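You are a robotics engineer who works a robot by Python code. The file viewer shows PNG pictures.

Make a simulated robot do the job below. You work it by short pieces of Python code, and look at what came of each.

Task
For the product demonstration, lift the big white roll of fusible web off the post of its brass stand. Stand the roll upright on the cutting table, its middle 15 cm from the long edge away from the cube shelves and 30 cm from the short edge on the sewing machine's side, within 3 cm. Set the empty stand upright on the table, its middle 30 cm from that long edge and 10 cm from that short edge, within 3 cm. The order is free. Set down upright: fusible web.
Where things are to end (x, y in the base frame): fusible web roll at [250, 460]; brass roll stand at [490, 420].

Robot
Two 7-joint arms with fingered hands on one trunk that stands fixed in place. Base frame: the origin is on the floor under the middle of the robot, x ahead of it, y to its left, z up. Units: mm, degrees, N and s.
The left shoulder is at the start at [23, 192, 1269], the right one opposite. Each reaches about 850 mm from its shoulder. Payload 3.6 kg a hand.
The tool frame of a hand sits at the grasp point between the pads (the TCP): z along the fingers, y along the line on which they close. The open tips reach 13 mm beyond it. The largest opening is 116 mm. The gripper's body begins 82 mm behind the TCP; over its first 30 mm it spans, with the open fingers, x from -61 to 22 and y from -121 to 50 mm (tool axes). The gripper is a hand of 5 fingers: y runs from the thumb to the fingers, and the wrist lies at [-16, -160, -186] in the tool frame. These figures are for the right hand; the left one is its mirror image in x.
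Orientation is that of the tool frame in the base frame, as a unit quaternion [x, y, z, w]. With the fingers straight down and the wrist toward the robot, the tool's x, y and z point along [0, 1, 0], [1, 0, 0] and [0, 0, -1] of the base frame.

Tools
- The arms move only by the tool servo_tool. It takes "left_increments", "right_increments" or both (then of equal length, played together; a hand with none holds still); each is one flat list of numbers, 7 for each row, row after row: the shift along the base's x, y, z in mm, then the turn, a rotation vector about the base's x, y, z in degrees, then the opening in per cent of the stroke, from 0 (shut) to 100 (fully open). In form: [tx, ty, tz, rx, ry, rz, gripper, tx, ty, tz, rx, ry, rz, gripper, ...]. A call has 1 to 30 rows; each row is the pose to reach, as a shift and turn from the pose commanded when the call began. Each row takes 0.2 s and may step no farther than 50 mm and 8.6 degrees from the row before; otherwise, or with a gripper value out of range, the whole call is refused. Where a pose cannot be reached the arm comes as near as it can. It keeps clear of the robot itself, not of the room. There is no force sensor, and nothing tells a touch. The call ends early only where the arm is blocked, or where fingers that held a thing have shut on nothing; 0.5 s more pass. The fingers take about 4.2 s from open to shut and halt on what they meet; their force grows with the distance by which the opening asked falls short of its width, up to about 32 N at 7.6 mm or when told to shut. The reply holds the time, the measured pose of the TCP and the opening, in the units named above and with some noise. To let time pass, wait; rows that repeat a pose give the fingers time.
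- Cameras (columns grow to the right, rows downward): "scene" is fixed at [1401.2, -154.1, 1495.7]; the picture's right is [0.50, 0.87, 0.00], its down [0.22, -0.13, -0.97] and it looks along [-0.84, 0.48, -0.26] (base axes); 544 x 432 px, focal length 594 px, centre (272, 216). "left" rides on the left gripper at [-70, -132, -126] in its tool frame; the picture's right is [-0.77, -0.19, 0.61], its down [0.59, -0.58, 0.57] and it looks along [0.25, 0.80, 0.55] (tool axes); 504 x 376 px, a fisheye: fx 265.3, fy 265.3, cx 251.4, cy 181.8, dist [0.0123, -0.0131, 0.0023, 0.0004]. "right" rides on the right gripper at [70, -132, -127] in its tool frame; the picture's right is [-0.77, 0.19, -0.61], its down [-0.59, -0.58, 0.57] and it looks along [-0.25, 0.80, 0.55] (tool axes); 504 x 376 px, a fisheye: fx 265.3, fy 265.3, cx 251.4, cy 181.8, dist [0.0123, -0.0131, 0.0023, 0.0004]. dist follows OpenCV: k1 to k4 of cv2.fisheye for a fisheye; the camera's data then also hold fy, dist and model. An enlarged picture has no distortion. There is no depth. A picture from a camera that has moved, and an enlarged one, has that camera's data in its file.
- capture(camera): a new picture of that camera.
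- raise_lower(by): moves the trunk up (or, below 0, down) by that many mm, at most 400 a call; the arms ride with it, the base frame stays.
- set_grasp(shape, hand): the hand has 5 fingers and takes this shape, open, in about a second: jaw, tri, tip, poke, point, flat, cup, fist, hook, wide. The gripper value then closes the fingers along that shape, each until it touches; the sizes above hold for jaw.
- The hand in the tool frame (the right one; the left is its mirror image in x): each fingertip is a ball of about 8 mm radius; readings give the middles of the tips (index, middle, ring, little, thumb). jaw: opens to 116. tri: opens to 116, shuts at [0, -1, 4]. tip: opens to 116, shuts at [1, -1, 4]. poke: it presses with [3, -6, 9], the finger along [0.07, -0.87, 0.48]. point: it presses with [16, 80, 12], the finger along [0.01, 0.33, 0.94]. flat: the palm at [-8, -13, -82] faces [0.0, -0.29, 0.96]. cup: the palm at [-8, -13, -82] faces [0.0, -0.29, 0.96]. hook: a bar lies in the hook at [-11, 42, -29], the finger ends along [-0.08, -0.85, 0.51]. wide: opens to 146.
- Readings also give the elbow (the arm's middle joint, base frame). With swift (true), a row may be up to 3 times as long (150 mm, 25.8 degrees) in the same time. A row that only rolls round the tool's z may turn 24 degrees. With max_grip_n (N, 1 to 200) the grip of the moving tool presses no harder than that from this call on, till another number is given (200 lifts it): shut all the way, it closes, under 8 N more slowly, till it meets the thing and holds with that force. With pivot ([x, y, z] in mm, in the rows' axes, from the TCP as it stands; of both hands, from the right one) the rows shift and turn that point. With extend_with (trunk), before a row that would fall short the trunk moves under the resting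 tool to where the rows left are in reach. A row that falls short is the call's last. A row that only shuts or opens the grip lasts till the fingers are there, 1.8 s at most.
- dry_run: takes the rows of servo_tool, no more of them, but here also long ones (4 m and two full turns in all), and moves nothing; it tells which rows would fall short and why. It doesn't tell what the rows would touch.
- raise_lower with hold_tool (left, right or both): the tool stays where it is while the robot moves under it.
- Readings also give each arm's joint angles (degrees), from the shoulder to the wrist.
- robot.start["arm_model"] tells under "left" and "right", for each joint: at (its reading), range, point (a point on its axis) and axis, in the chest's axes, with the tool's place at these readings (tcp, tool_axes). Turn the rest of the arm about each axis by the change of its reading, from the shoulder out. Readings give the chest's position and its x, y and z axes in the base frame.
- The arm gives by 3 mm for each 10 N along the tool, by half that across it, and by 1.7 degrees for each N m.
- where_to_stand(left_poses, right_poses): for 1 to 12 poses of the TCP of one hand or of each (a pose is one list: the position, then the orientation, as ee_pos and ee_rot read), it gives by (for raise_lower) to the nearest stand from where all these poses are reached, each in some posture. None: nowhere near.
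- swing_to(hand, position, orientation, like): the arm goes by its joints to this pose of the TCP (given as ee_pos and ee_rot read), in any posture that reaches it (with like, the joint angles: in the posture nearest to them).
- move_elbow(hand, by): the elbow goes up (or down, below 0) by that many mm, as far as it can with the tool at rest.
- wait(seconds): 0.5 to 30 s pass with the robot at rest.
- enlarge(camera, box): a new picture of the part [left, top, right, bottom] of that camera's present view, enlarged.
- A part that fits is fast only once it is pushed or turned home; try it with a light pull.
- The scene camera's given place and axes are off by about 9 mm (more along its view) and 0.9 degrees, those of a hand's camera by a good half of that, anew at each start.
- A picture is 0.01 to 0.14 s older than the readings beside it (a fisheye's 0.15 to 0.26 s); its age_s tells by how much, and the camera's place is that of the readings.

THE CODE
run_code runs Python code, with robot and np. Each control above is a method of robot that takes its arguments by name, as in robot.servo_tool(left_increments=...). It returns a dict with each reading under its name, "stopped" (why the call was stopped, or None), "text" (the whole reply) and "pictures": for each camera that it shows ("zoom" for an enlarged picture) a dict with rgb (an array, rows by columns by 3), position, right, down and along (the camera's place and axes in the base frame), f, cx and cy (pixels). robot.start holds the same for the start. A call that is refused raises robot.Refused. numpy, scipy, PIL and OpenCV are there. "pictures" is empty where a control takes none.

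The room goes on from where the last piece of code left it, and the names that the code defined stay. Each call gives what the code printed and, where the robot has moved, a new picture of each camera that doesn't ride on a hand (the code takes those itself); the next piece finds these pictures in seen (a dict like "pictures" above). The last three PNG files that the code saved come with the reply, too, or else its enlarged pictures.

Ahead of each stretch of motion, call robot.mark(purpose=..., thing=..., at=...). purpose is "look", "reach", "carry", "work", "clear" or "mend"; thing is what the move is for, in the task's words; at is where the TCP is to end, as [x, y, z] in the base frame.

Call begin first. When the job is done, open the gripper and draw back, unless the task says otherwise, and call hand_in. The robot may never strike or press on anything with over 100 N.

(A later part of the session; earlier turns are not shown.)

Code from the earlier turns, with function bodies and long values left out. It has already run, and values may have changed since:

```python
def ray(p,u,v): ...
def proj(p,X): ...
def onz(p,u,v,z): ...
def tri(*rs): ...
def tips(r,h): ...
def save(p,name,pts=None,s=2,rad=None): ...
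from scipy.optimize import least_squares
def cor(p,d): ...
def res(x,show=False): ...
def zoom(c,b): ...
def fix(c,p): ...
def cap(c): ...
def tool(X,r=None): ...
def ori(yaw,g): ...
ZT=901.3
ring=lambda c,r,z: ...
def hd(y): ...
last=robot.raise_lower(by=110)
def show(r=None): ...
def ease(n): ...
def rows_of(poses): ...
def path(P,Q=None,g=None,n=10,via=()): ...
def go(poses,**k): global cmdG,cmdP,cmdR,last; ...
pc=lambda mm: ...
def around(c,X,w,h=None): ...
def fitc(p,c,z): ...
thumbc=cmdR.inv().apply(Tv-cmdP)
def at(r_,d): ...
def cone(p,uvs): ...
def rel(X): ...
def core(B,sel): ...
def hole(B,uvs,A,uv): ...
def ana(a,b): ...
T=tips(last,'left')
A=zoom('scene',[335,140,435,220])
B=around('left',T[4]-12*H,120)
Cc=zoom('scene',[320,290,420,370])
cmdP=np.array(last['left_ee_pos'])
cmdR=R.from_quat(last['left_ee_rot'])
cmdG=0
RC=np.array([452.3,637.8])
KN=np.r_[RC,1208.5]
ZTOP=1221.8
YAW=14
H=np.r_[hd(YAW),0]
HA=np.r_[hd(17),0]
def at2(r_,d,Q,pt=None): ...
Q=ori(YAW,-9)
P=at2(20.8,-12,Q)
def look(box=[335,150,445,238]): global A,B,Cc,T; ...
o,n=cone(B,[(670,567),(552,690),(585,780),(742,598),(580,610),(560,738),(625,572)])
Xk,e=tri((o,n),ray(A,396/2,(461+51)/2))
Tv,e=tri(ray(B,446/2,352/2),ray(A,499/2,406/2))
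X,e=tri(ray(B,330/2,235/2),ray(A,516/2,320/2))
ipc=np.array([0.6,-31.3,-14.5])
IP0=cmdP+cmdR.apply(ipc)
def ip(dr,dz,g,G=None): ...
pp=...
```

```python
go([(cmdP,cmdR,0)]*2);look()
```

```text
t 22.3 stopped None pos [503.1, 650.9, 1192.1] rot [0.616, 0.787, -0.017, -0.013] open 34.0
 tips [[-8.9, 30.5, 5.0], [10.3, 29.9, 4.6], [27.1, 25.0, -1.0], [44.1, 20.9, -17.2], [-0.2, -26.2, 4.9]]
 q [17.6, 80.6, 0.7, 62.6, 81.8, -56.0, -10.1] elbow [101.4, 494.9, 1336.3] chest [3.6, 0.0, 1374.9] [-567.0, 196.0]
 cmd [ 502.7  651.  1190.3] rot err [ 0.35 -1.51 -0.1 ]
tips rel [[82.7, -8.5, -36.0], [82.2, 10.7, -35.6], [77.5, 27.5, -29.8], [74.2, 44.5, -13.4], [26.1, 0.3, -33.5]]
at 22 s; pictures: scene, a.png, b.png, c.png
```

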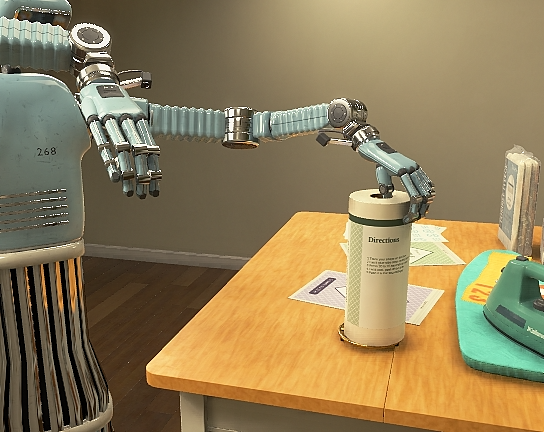

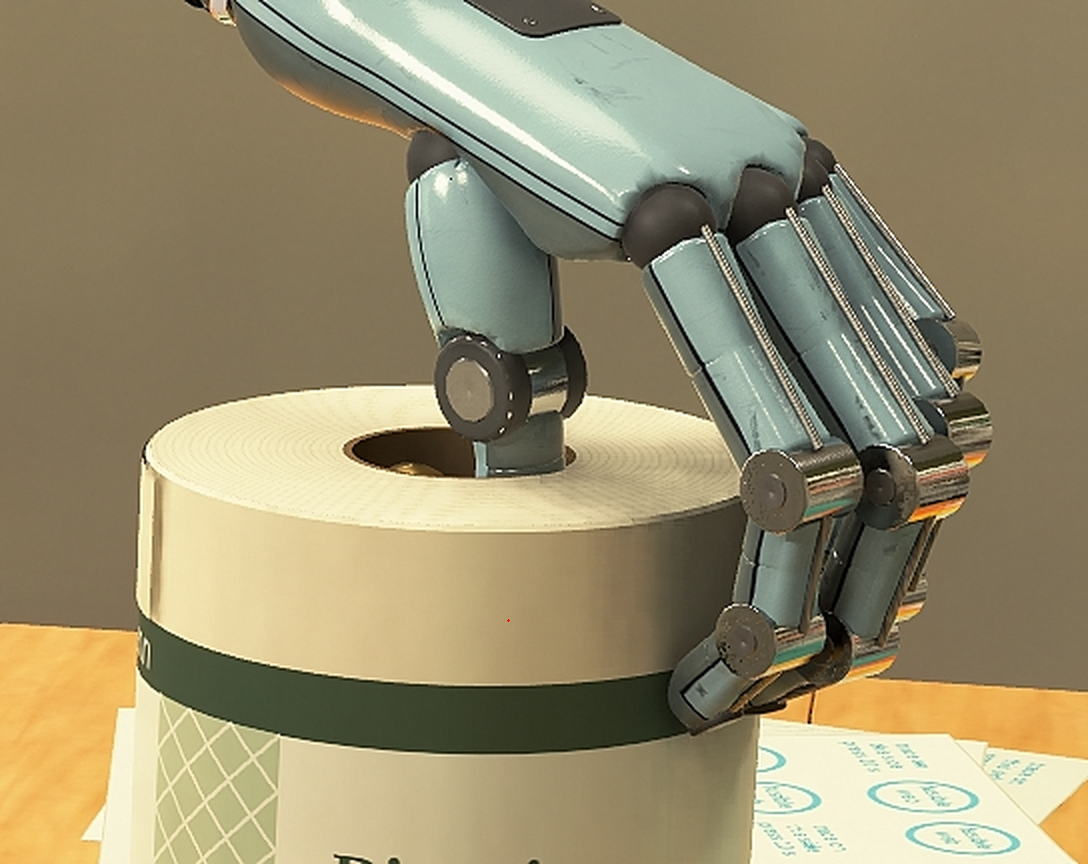

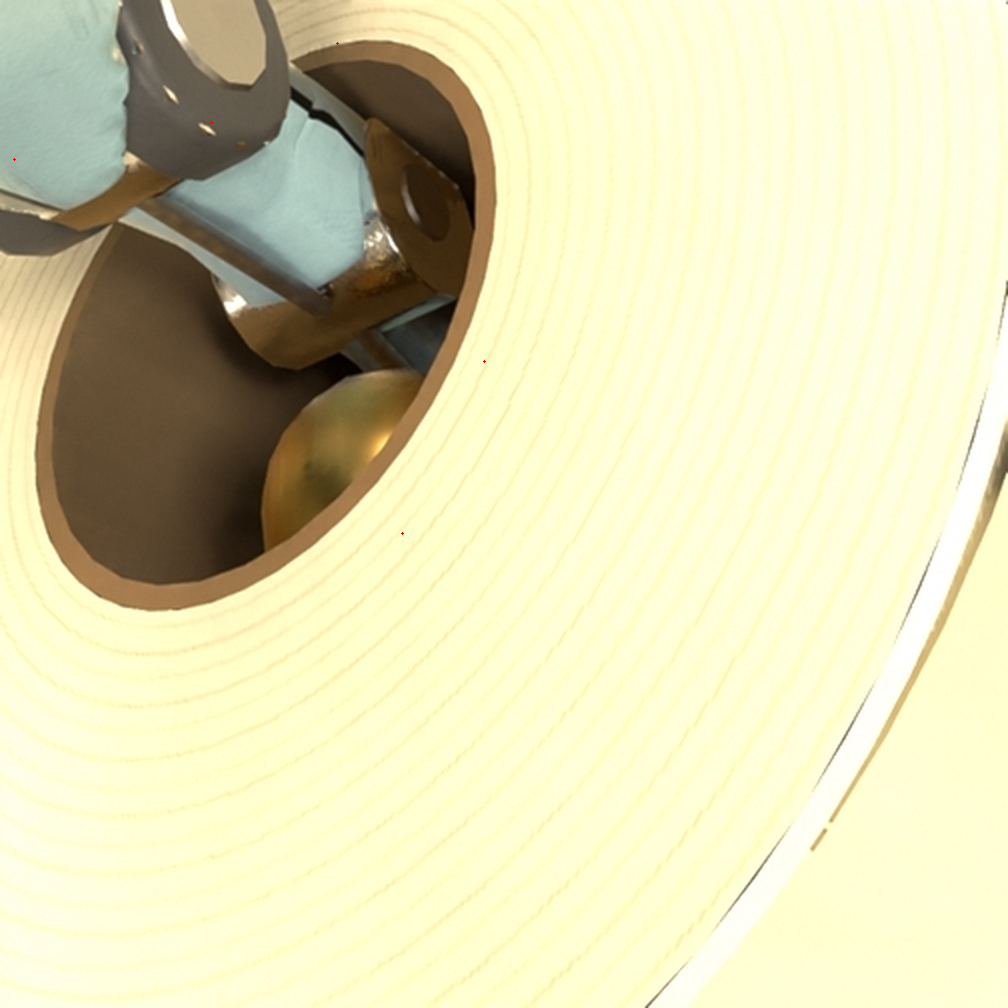

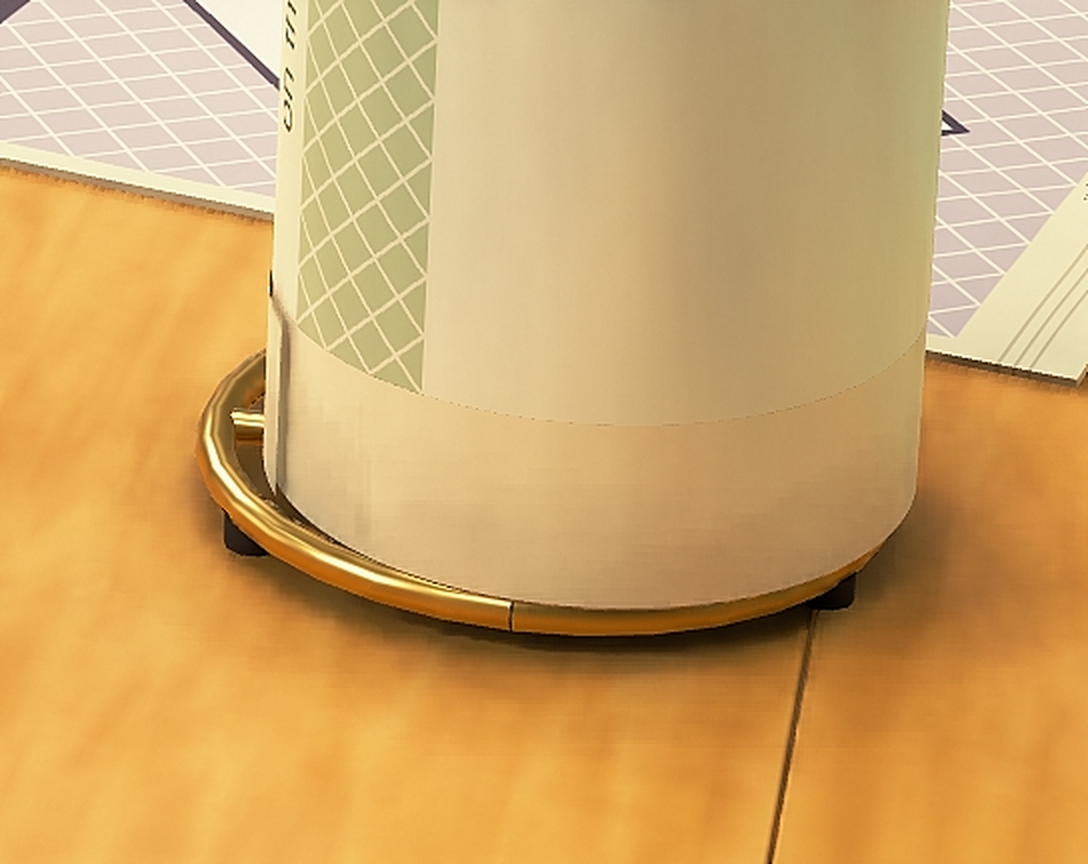

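```python
robot.mark(purpose='carry',thing='fusible web roll',at=[287,475,1178])
G0=cmdP.copy();Bg=cap('left');rg=last
go(path(G0+[0,0,25]-3.5*H,n=6));look()
```

```text
t 23.9 stopped None pos [500.3, 652.0, 1214.4] rot [0.616, 0.787, -0.023, -0.018] open 33.7
 tips [[-8.9, 30.5, 5.0], [10.3, 29.9, 4.6], [27.1, 25.0, -1.0], [44.1, 20.9, -17.2], [-0.2, -26.2, 4.9]]
 q [19.3, 82.8, 0.9, 62.7, 82.4, -59.4, -9.4] elbow [101.8, 496.6, 1350.8] chest [5.6, 1.9, 1373.7] [-567.0, 196.0]
 cmd [ 499.3  650.2 1215.3] rot err [ 0.16 -0.63 -0.1 ]
tips rel [[80.1, -6.8, -14.2], [79.6, 12.4, -13.7], [75.1, 29.2, -7.9], [72.0, 46.2, 8.5], [23.6, 2.0, -10.8]]
at 24 s; pictures: scene, a.png, b.png, c.png
```

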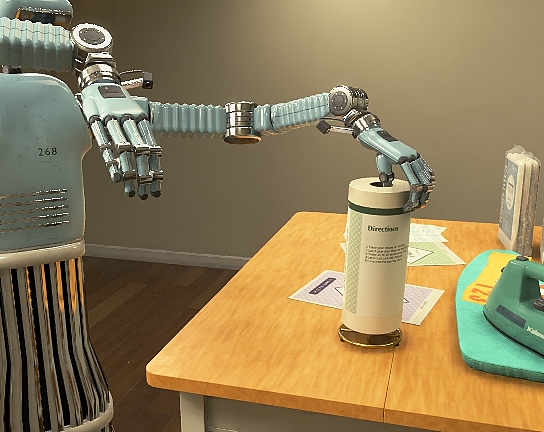

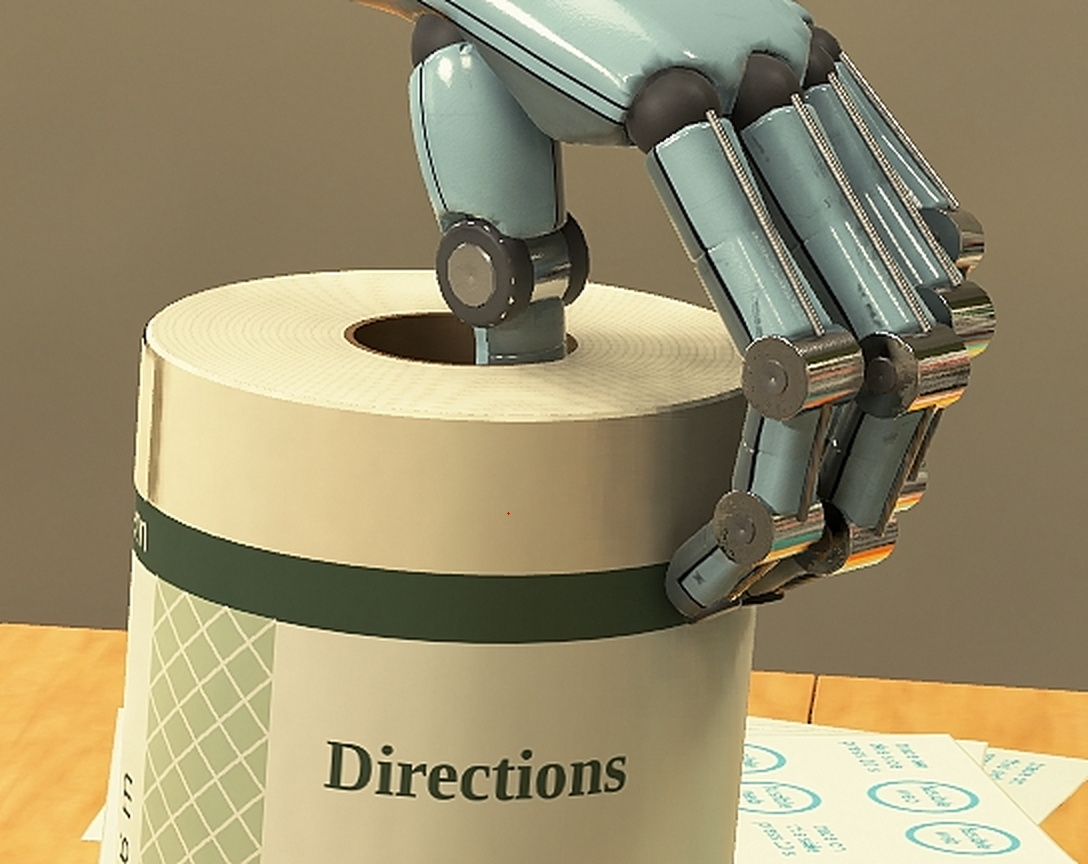

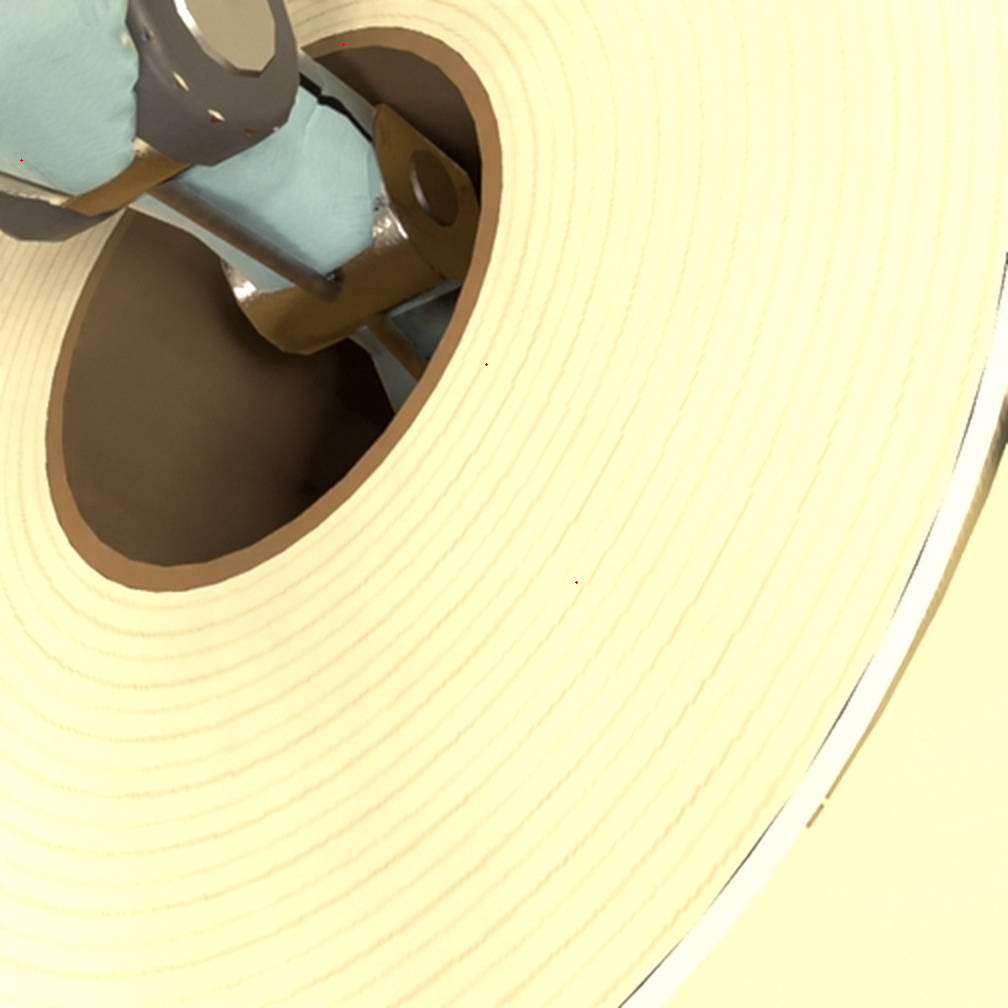

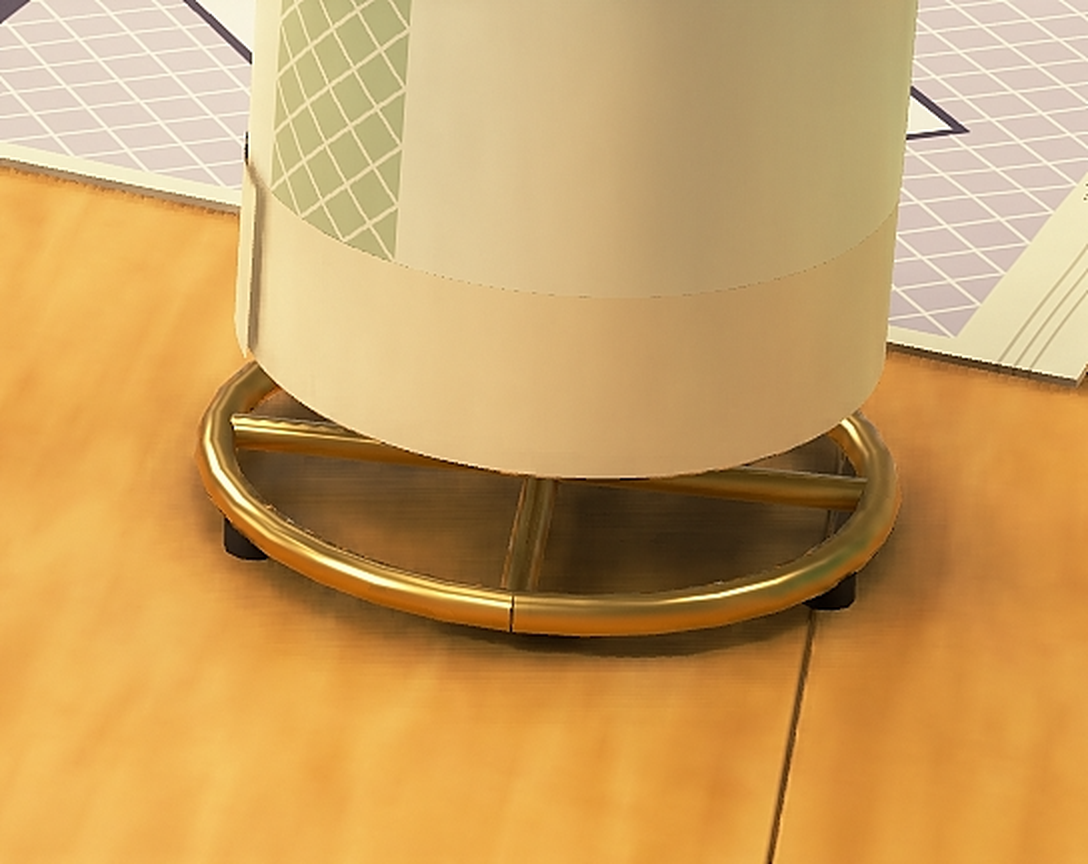

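```python
Xt=hole(B,[(395,27),(503,170),(160,592),(45,440),(475,70),(410,410),(290,545),(75,310)],A,(462,338))
def fitbot(p,uvs,z,rr=67):
    P=np.array([onz(p,u/2,v/2,z)[:2] for u,v in uvs])
    s=least_squares(lambda x:np.hypot(*(P-x[:2]).T)-rr,P.mean(0)+[-30,30]);return np.r_[s.x,z],np.abs(s.fun).max()
for z in (936,938,940):
    X,e=fitbot(Cc,[(236,330),(300,400),(400,448),(600,478),(800,440),(884,370)],z,66.5);print(z,rel(X),e)
X,e=fitbot(Cc,[(216,445),(260,522),(360,582),(512,613),(700,608),(850,553),(882,490),(260,380)],912,67.7);print('ring',rel(X),e)
save(cap('left'),'a.png')
Bs=zoom('left',[300,200,470,370]);save(Bs,'b.png',np.r_[ring(RC,71,912),ring(RC,68,938)])
```

```text
hole [13.5 -1.8 26.7] [1. 1.] [487.2 666.9  31.1] 1.57
936 [  -3.     2.  -285.8] 1.4645222149724617
938 [  -0.6   -1.4 -283.8] 1.4845572447098192
940 [   1.9   -4.7 -281.8] 1.542918747510683
ring [   3.2   -8.5 -309.8] 1.1817769508129885
at 24 s; pictures: a.png, b.png
```

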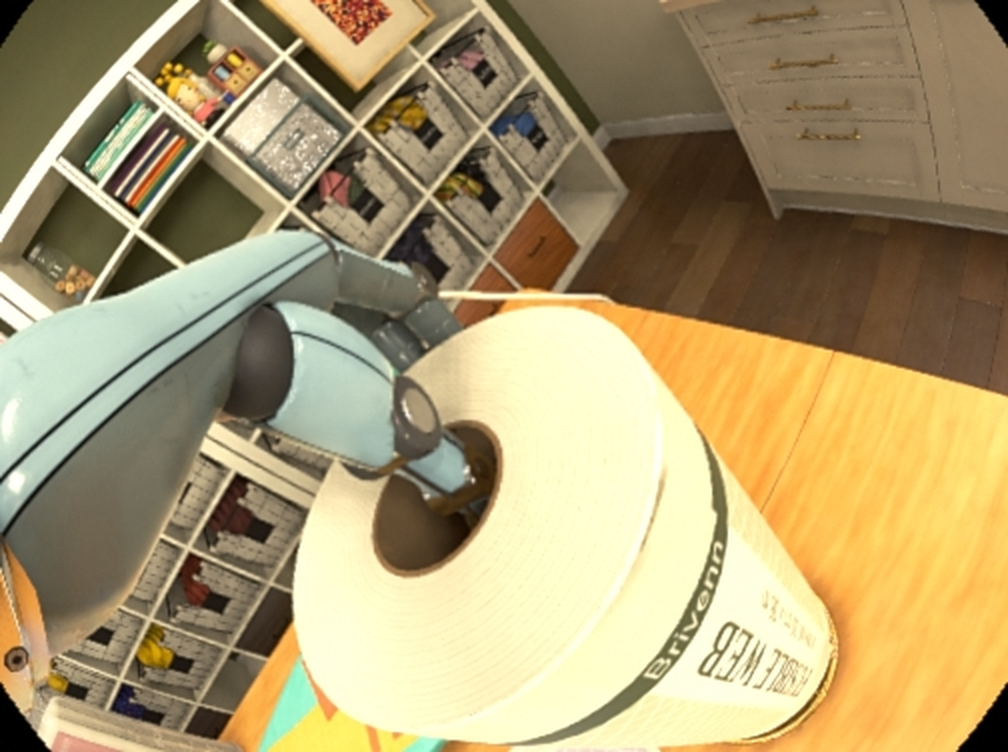

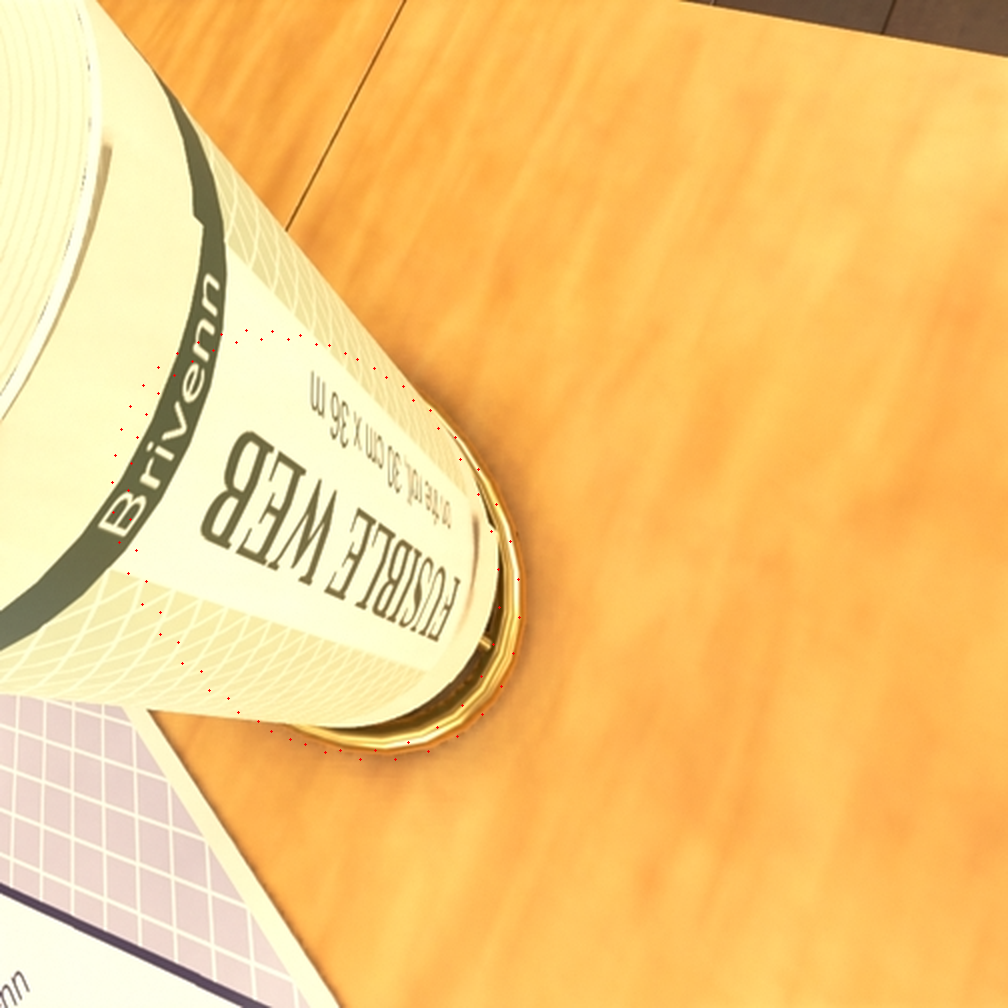

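```python
botc=cmdR.inv().apply(np.r_[RC,939]+0.5*H-cmdP)   # roll's foot centre in the commanded tool frame
def rollpose(B_,yaw,g=1.7):
    Q=ori(yaw,g);return np.array(B_,float)-Q.apply(botc),Q
for yw in (14,20,26):
    o=[]
    for z in (1240,1260,1280,1300):
        P,Q=rollpose([*RC,z],yw);o.append(robot.where_to_stand(left_poses=[[float(v) for v in [*P,*Q.as_quat()]]]).get('by'))
    print(yw,P.round(),o)
    for z in (1050,1080,1110,1140):
        P,Q=rollpose([*RC,z],yw);print(z,robot.dry_run(left_increments=rows_of([(P,Q,0)]))['text'].split('\n')[0])
```

```text
14 [ 488.  647. 1578.] [None, None, None, None]
1050 every row is in reach
1080 every row is in reach
1110 every row is in reach
1140 every row is in reach
20 [ 487.  651. 1578.] [100.0, None, None, None]
1050 every row is in reach
1080 every row is in reach
1110 every row is in reach
1140 every row is in reach
26 [ 485.  655. 1578.] [100.0, None, None, None]
1050 every row is in reach
1080 every row is in reach
1110 every row is in reach
1140 every row is in reach
at 24 s; pictures: scene
```

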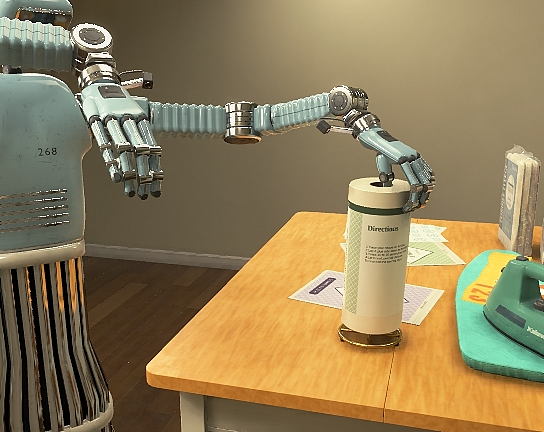

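```python
pp=[]
for s in ease(14):
    z=939+s*(1085-939);k=min(1,(z-939)/40)
    pp.append((*rollpose(np.r_[RC,z]+0.5*(1-k)*H,14,4-2.3*k),0))
go(pp)
A=zoom('scene',[240,70,540,370]);save(A,'a.png',np.r_[ring(RC,68,1085),ring(RC,68,1391),ring(RC,68,912)])
T=tips(last,'left');B=around('left',T[4]-10*H,130);save(B,'b.png',T)
Cc=zoom('scene',[300,235,450,355]);save(Cc,'c.png',np.r_[ring(RC,68,1085),[[*RC,z] for z in range(910,1100,10)]])
```

```text
t 27.8 stopped None pos [487.0, 646.4, 1365.2] rot [0.616, 0.787, -0.012, -0.009] open 33.7
 tips [[-8.9, 30.5, 5.0], [9.5, 29.0, 5.1], [27.1, 25.0, -1.0], [44.1, 20.9, -17.2], [-0.2, -26.2, 4.9]]
 q [38.8, 91.6, -3.5, 58.2, 83.6, -74.3, -9.5] elbow [110.0, 492.7, 1419.2] chest [5.4, 1.7, 1373.5] [-567.0, 196.0]
 cmd [ 488.   647.4 1363. ] rot err [-0.04  0.01 -0.1 ]
at 28 s; pictures: scene, a.png, b.png, c.png
```

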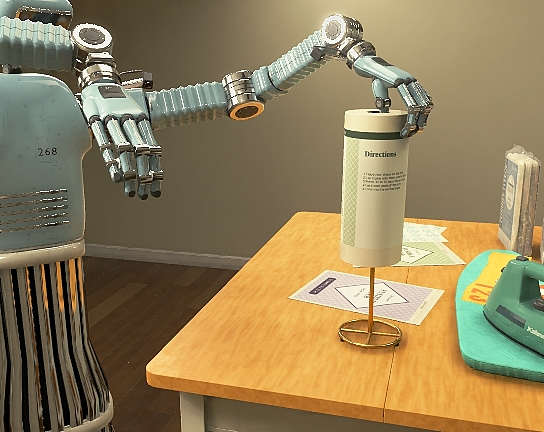

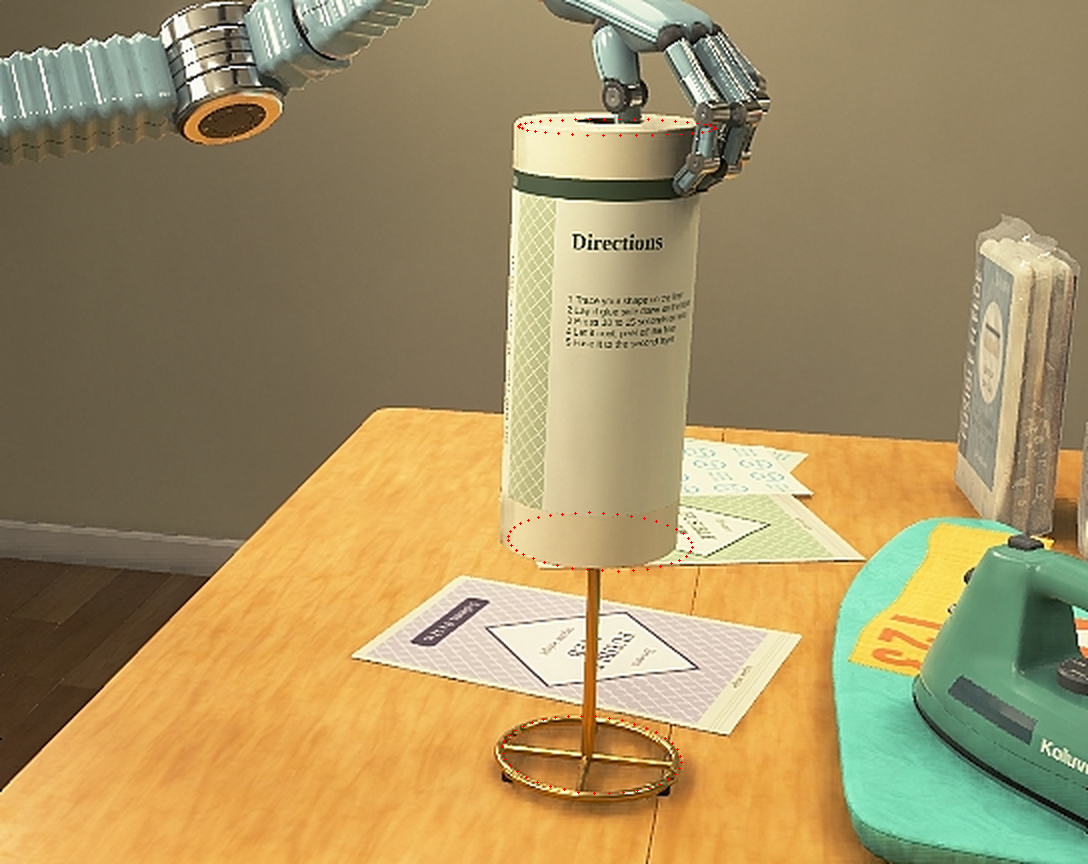

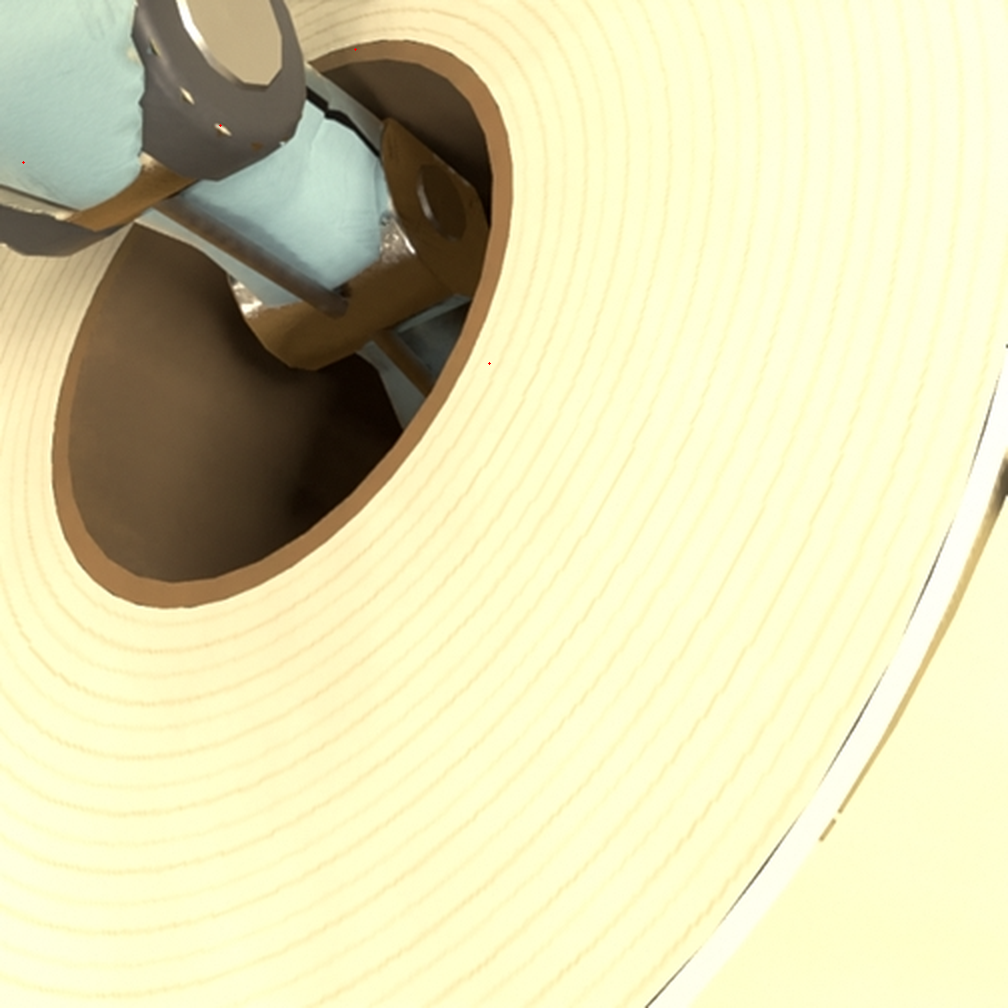

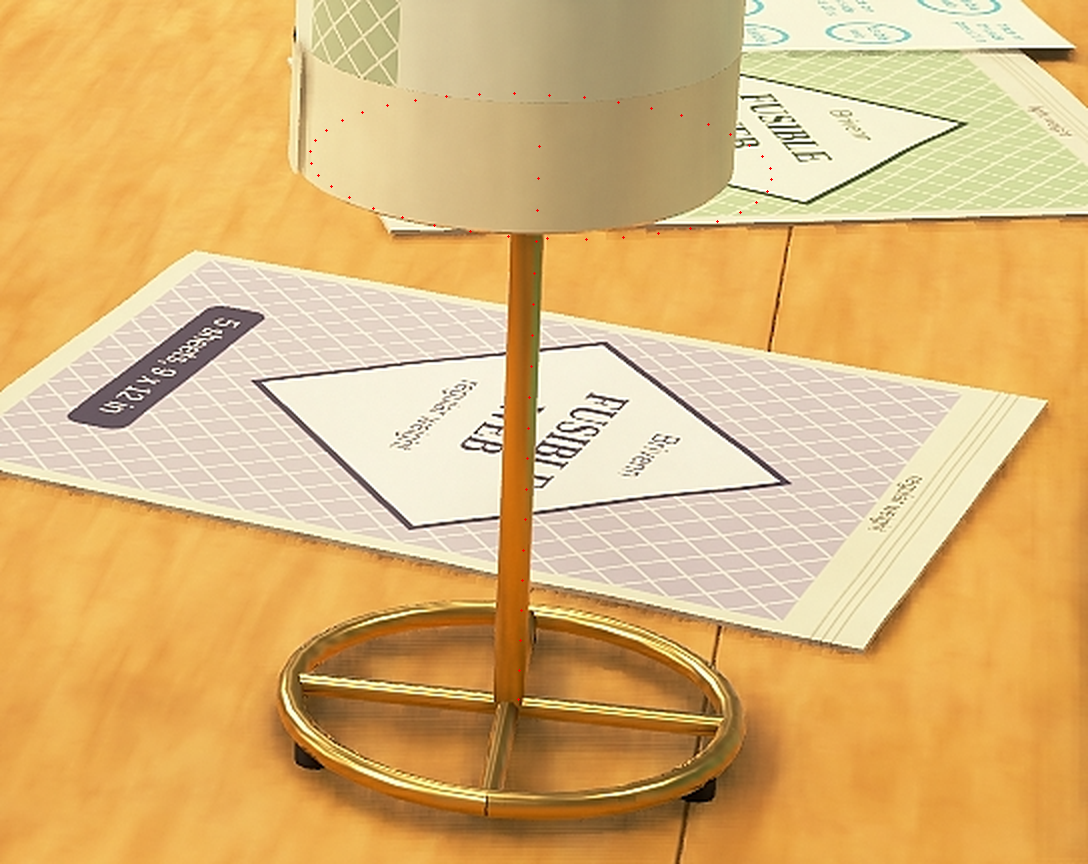

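```python
last=robot.raise_lower(by=160);show();cmdP=cmdP+[0,0,160]
A=zoom('scene',[200,0,540,370]);save(A,'a.png',np.r_[ring(RC,68,1245),ring(RC,68,1551),ring(RC,68,912)])
T=tips(last,'left');B=around('left',T[4]-10*H,130);save(B,'b.png',T)
Cc=zoom('scene',[325,150,425,230]);save(Cc,'c.png',np.r_[ring(RC,68,1245),[KN]])
```

```text
t 30.2 stopped None pos [488.3, 647.2, 1523.3] rot [0.617, 0.787, -0.013, -0.009] open 33.4
 tips [[-8.9, 30.5, 5.0], [9.5, 29.0, 5.1], [28.1, 24.1, 1.3], [44.1, 20.9, -17.2], [-0.2, -26.2, 4.9]]
 q [40.5, 84.0, 7.6, 57.6, 70.4, -81.5, -11.4] elbow [131.3, 489.9, 1556.5] chest [2.5, 4.1, 1534.3] [-727.0, 36.0]
at 30 s; pictures: scene, a.png, b.png, c.png
```

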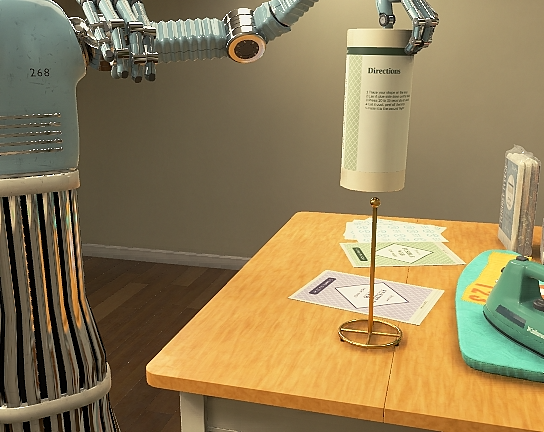

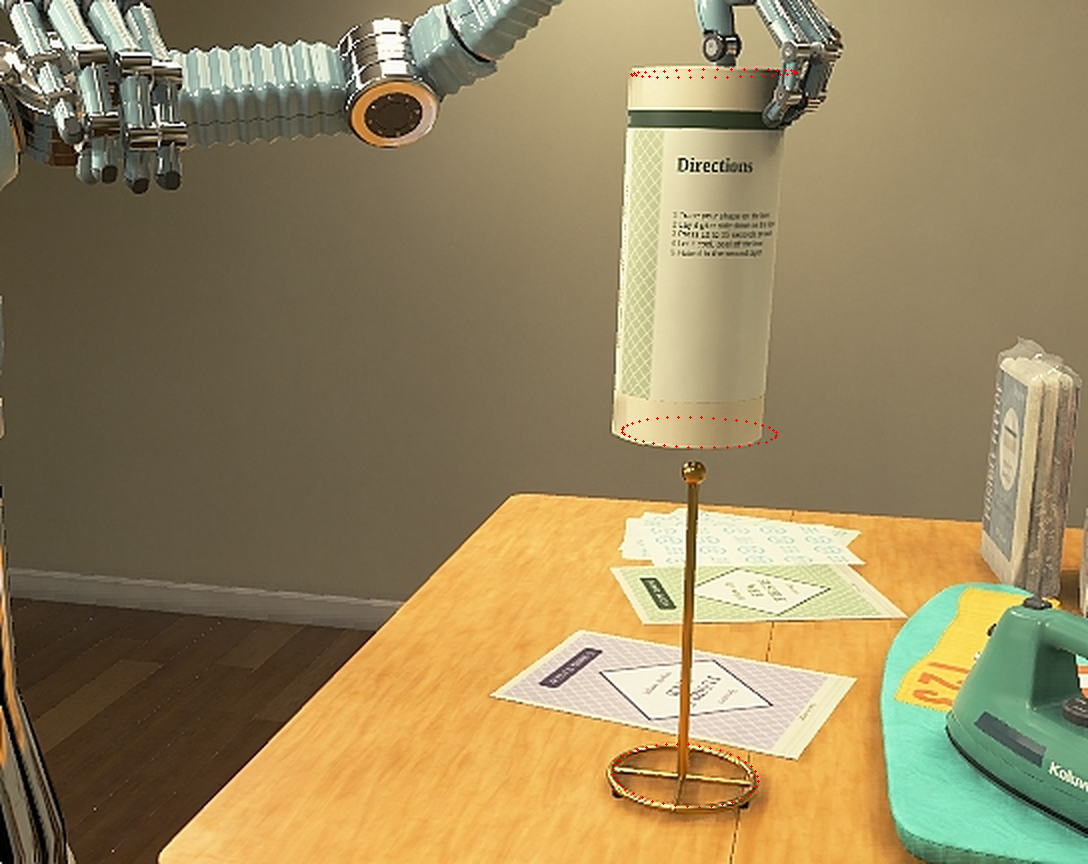

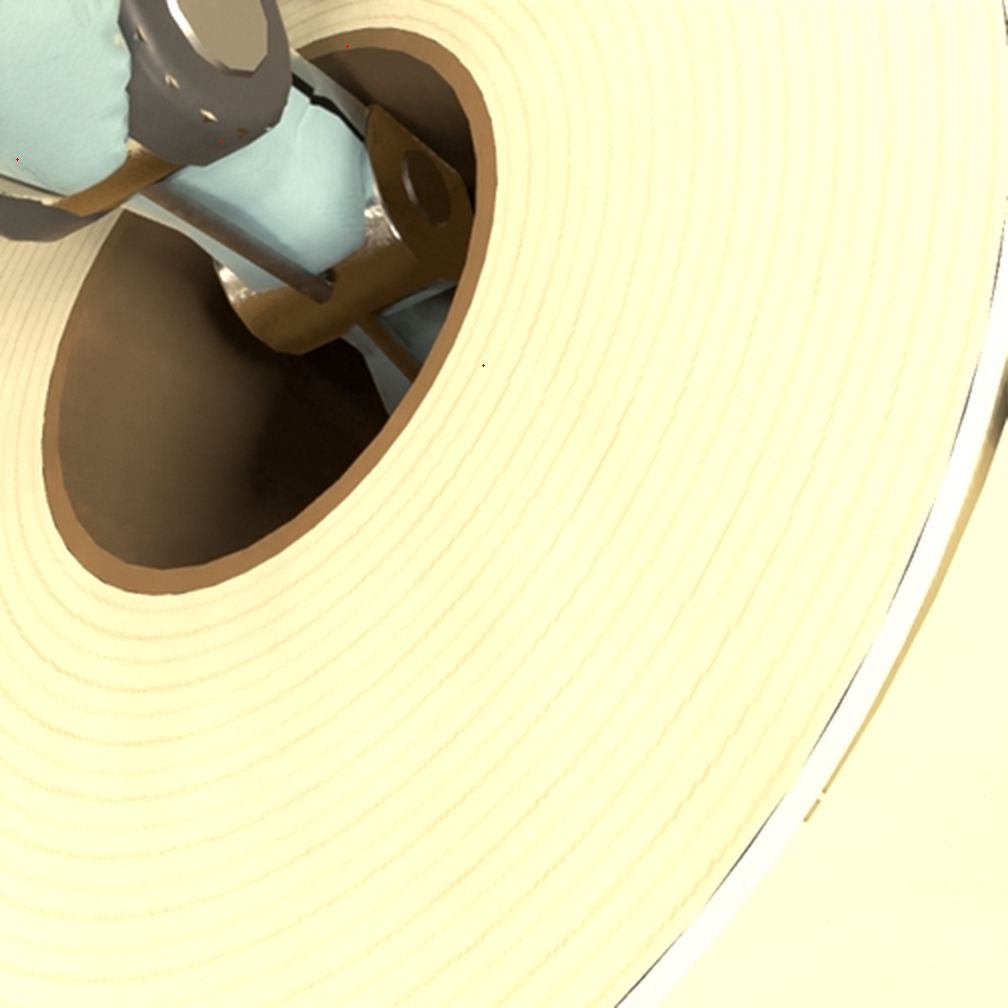

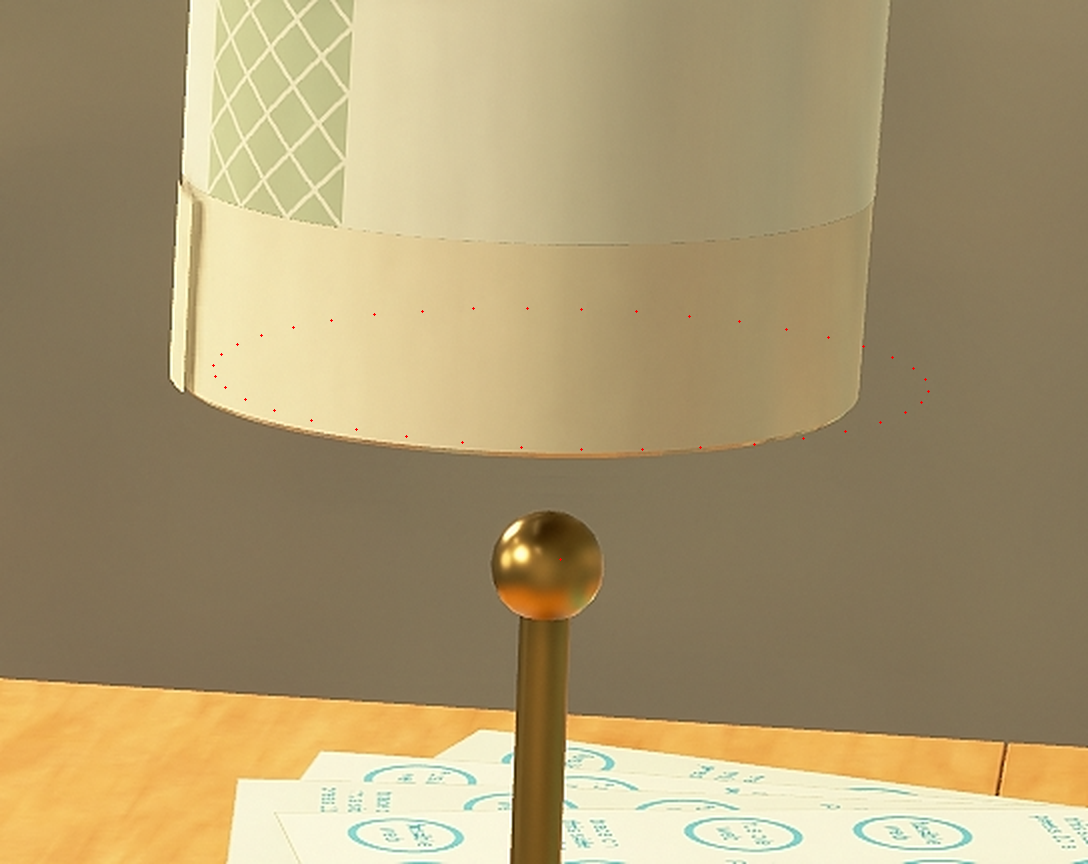

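```python
KS=Cc
B0=np.r_[RC,1245.];B3=np.array([248,459.5,922.])+10*H
B1_=B0+.62*np.r_[(B3-B0)[:2],0];B2_=np.r_[B3[:2],1195]
pp=[(*rollpose(B0*(1-s)**3+3*B1_*s*(1-s)**2+3*B2_*s*s*(1-s)+B3*s**3,14,1.7-1.1*s),0) for s in ease(28)]
d=robot.dry_run(left_increments=rows_of(pp))['text'];print(d)
if d.startswith('every'):
    go(pp)
    RT=np.array([248,459.5])
    A=around('scene',np.r_[RT,1080],260);save(A,'a.png',np.r_[ring(RT,68,922),ring(RT,68,1230),ring(RT,68,ZT)])
    T=tips(last,'left');B=cap('left');save(B,'b.png',np.r_[ring(RT,68,922),ring(RT,68,1230)])
    Cc=around('scene',np.r_[RT,925],100);save(Cc,'c.png',np.r_[ring(RT,68,922),ring(RT,68,ZT)])
```

```text
every row is in reach
left fingertips at the last pose, as now bent (base frame): [[319.0, 468.0, 1197.0], [313.0, 487.0, 1197.0], [304.0, 503.0, 1201.0], [298.0, 518.0, 1219.0], [263.0, 464.0, 1197.0]]
t 37.0 stopped None pos [286.9, 469.9, 1201.1] rot [0.614, 0.789, -0.004, -0.004] open 33.2
 tips [[-8.9, 30.5, 5.0], [9.5, 29.0, 5.1], [27.9, 24.1, 0.0], [44.1, 20.9, -17.2], [-0.2, -26.2, 4.9]]
 q [-25.3, 21.0, 43.4, 128.2, 46.0, -71.8, -10.1] elbow [-102.3, 318.6, 1275.5] chest [1.7, 1.5, 1535.5] [-727.0, 36.0]
 cmd [ 288.2  470.2 1200.7] rot err [0.07 0.06 0.22]
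at 37 s; pictures: scene, a.png, b.png, c.png
```

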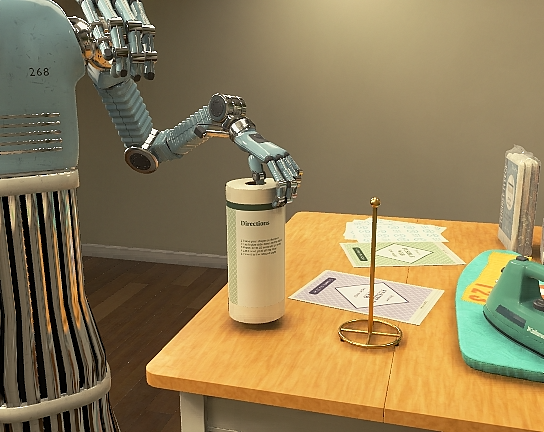

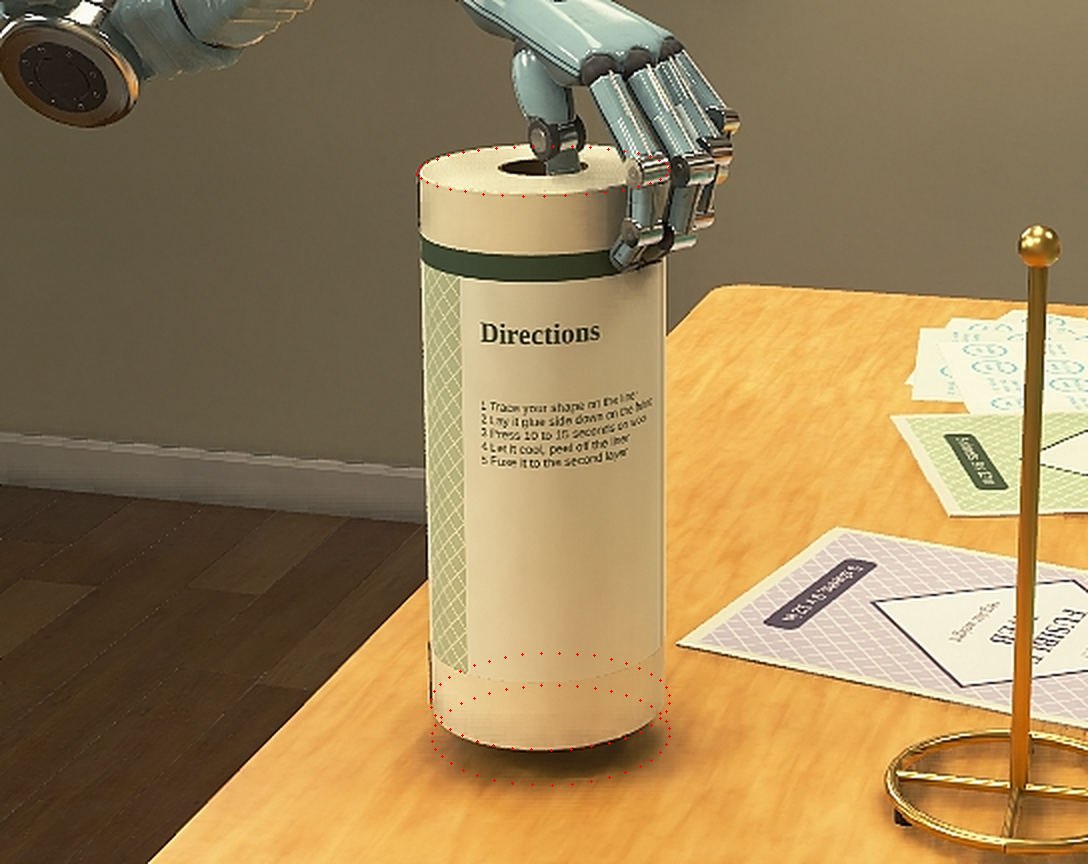

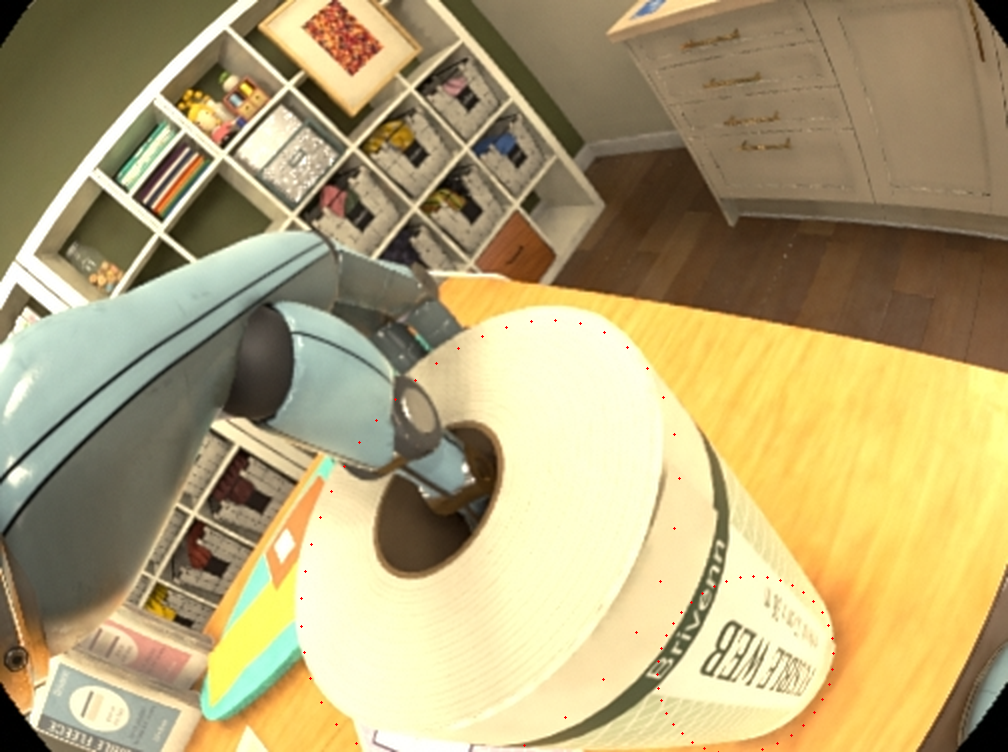

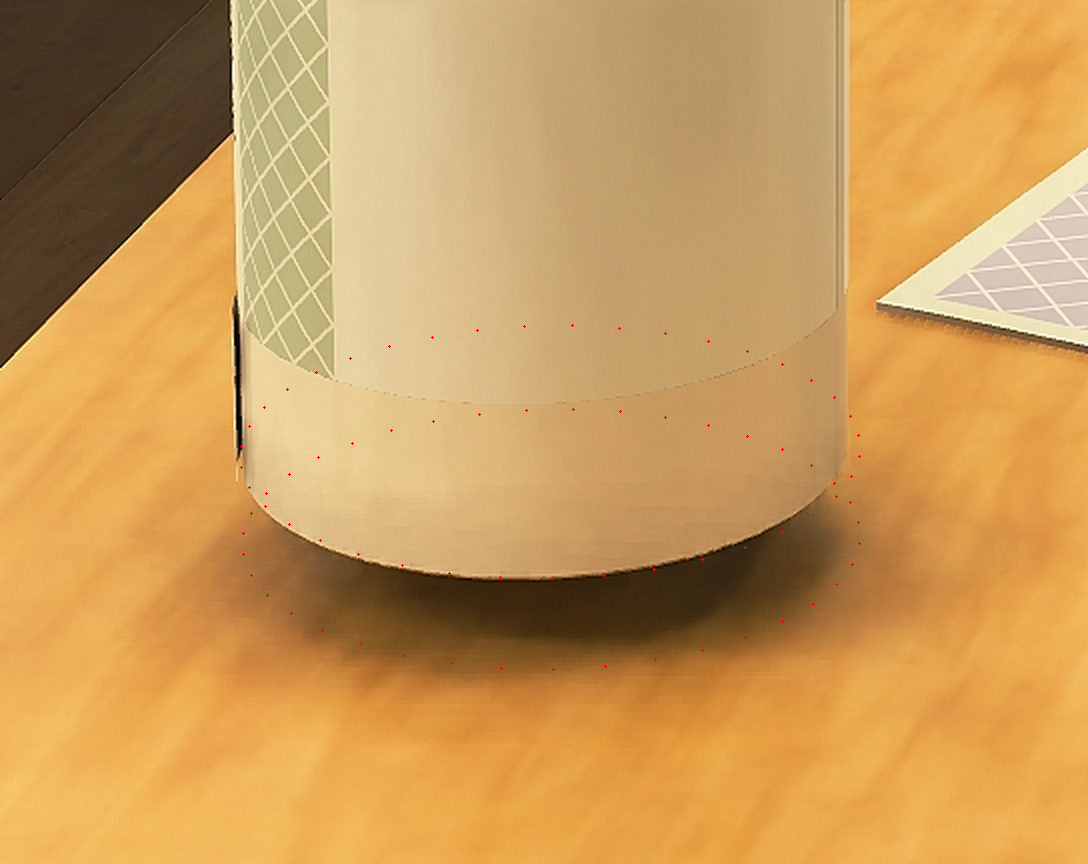

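```python
go(path(cmdP+[0,1,-23.5],n=6))
Cc=around('scene',np.r_[RT,925],100);save(Cc,'c.png',np.r_[ring(RT,68,ZT)])
T=tips(last,'left');B=around('left',T[4]-10*H,130);save(B,'b.png',T)
```

```text
t 38.4 stopped None pos [287.6, 470.2, 1180.3] rot [0.614, 0.789, -0.004, -0.004] open 33.4
 tips [[-8.9, 30.5, 5.0], [9.5, 29.0, 5.1], [27.9, 24.1, 0.0], [44.1, 20.9, -17.2], [-0.2, -26.2, 4.9]]
 q [-25.8, 19.2, 41.7, 125.6, 45.0, -68.3, -12.7] elbow [-104.0, 307.6, 1269.7] chest [1.6, 0.7, 1535.9] [-727.0, 36.0]
 cmd [ 288.2  471.2 1177.2] rot err [0.07 0.06 0.22]
at 38 s; pictures: scene, c.png, b.png
```

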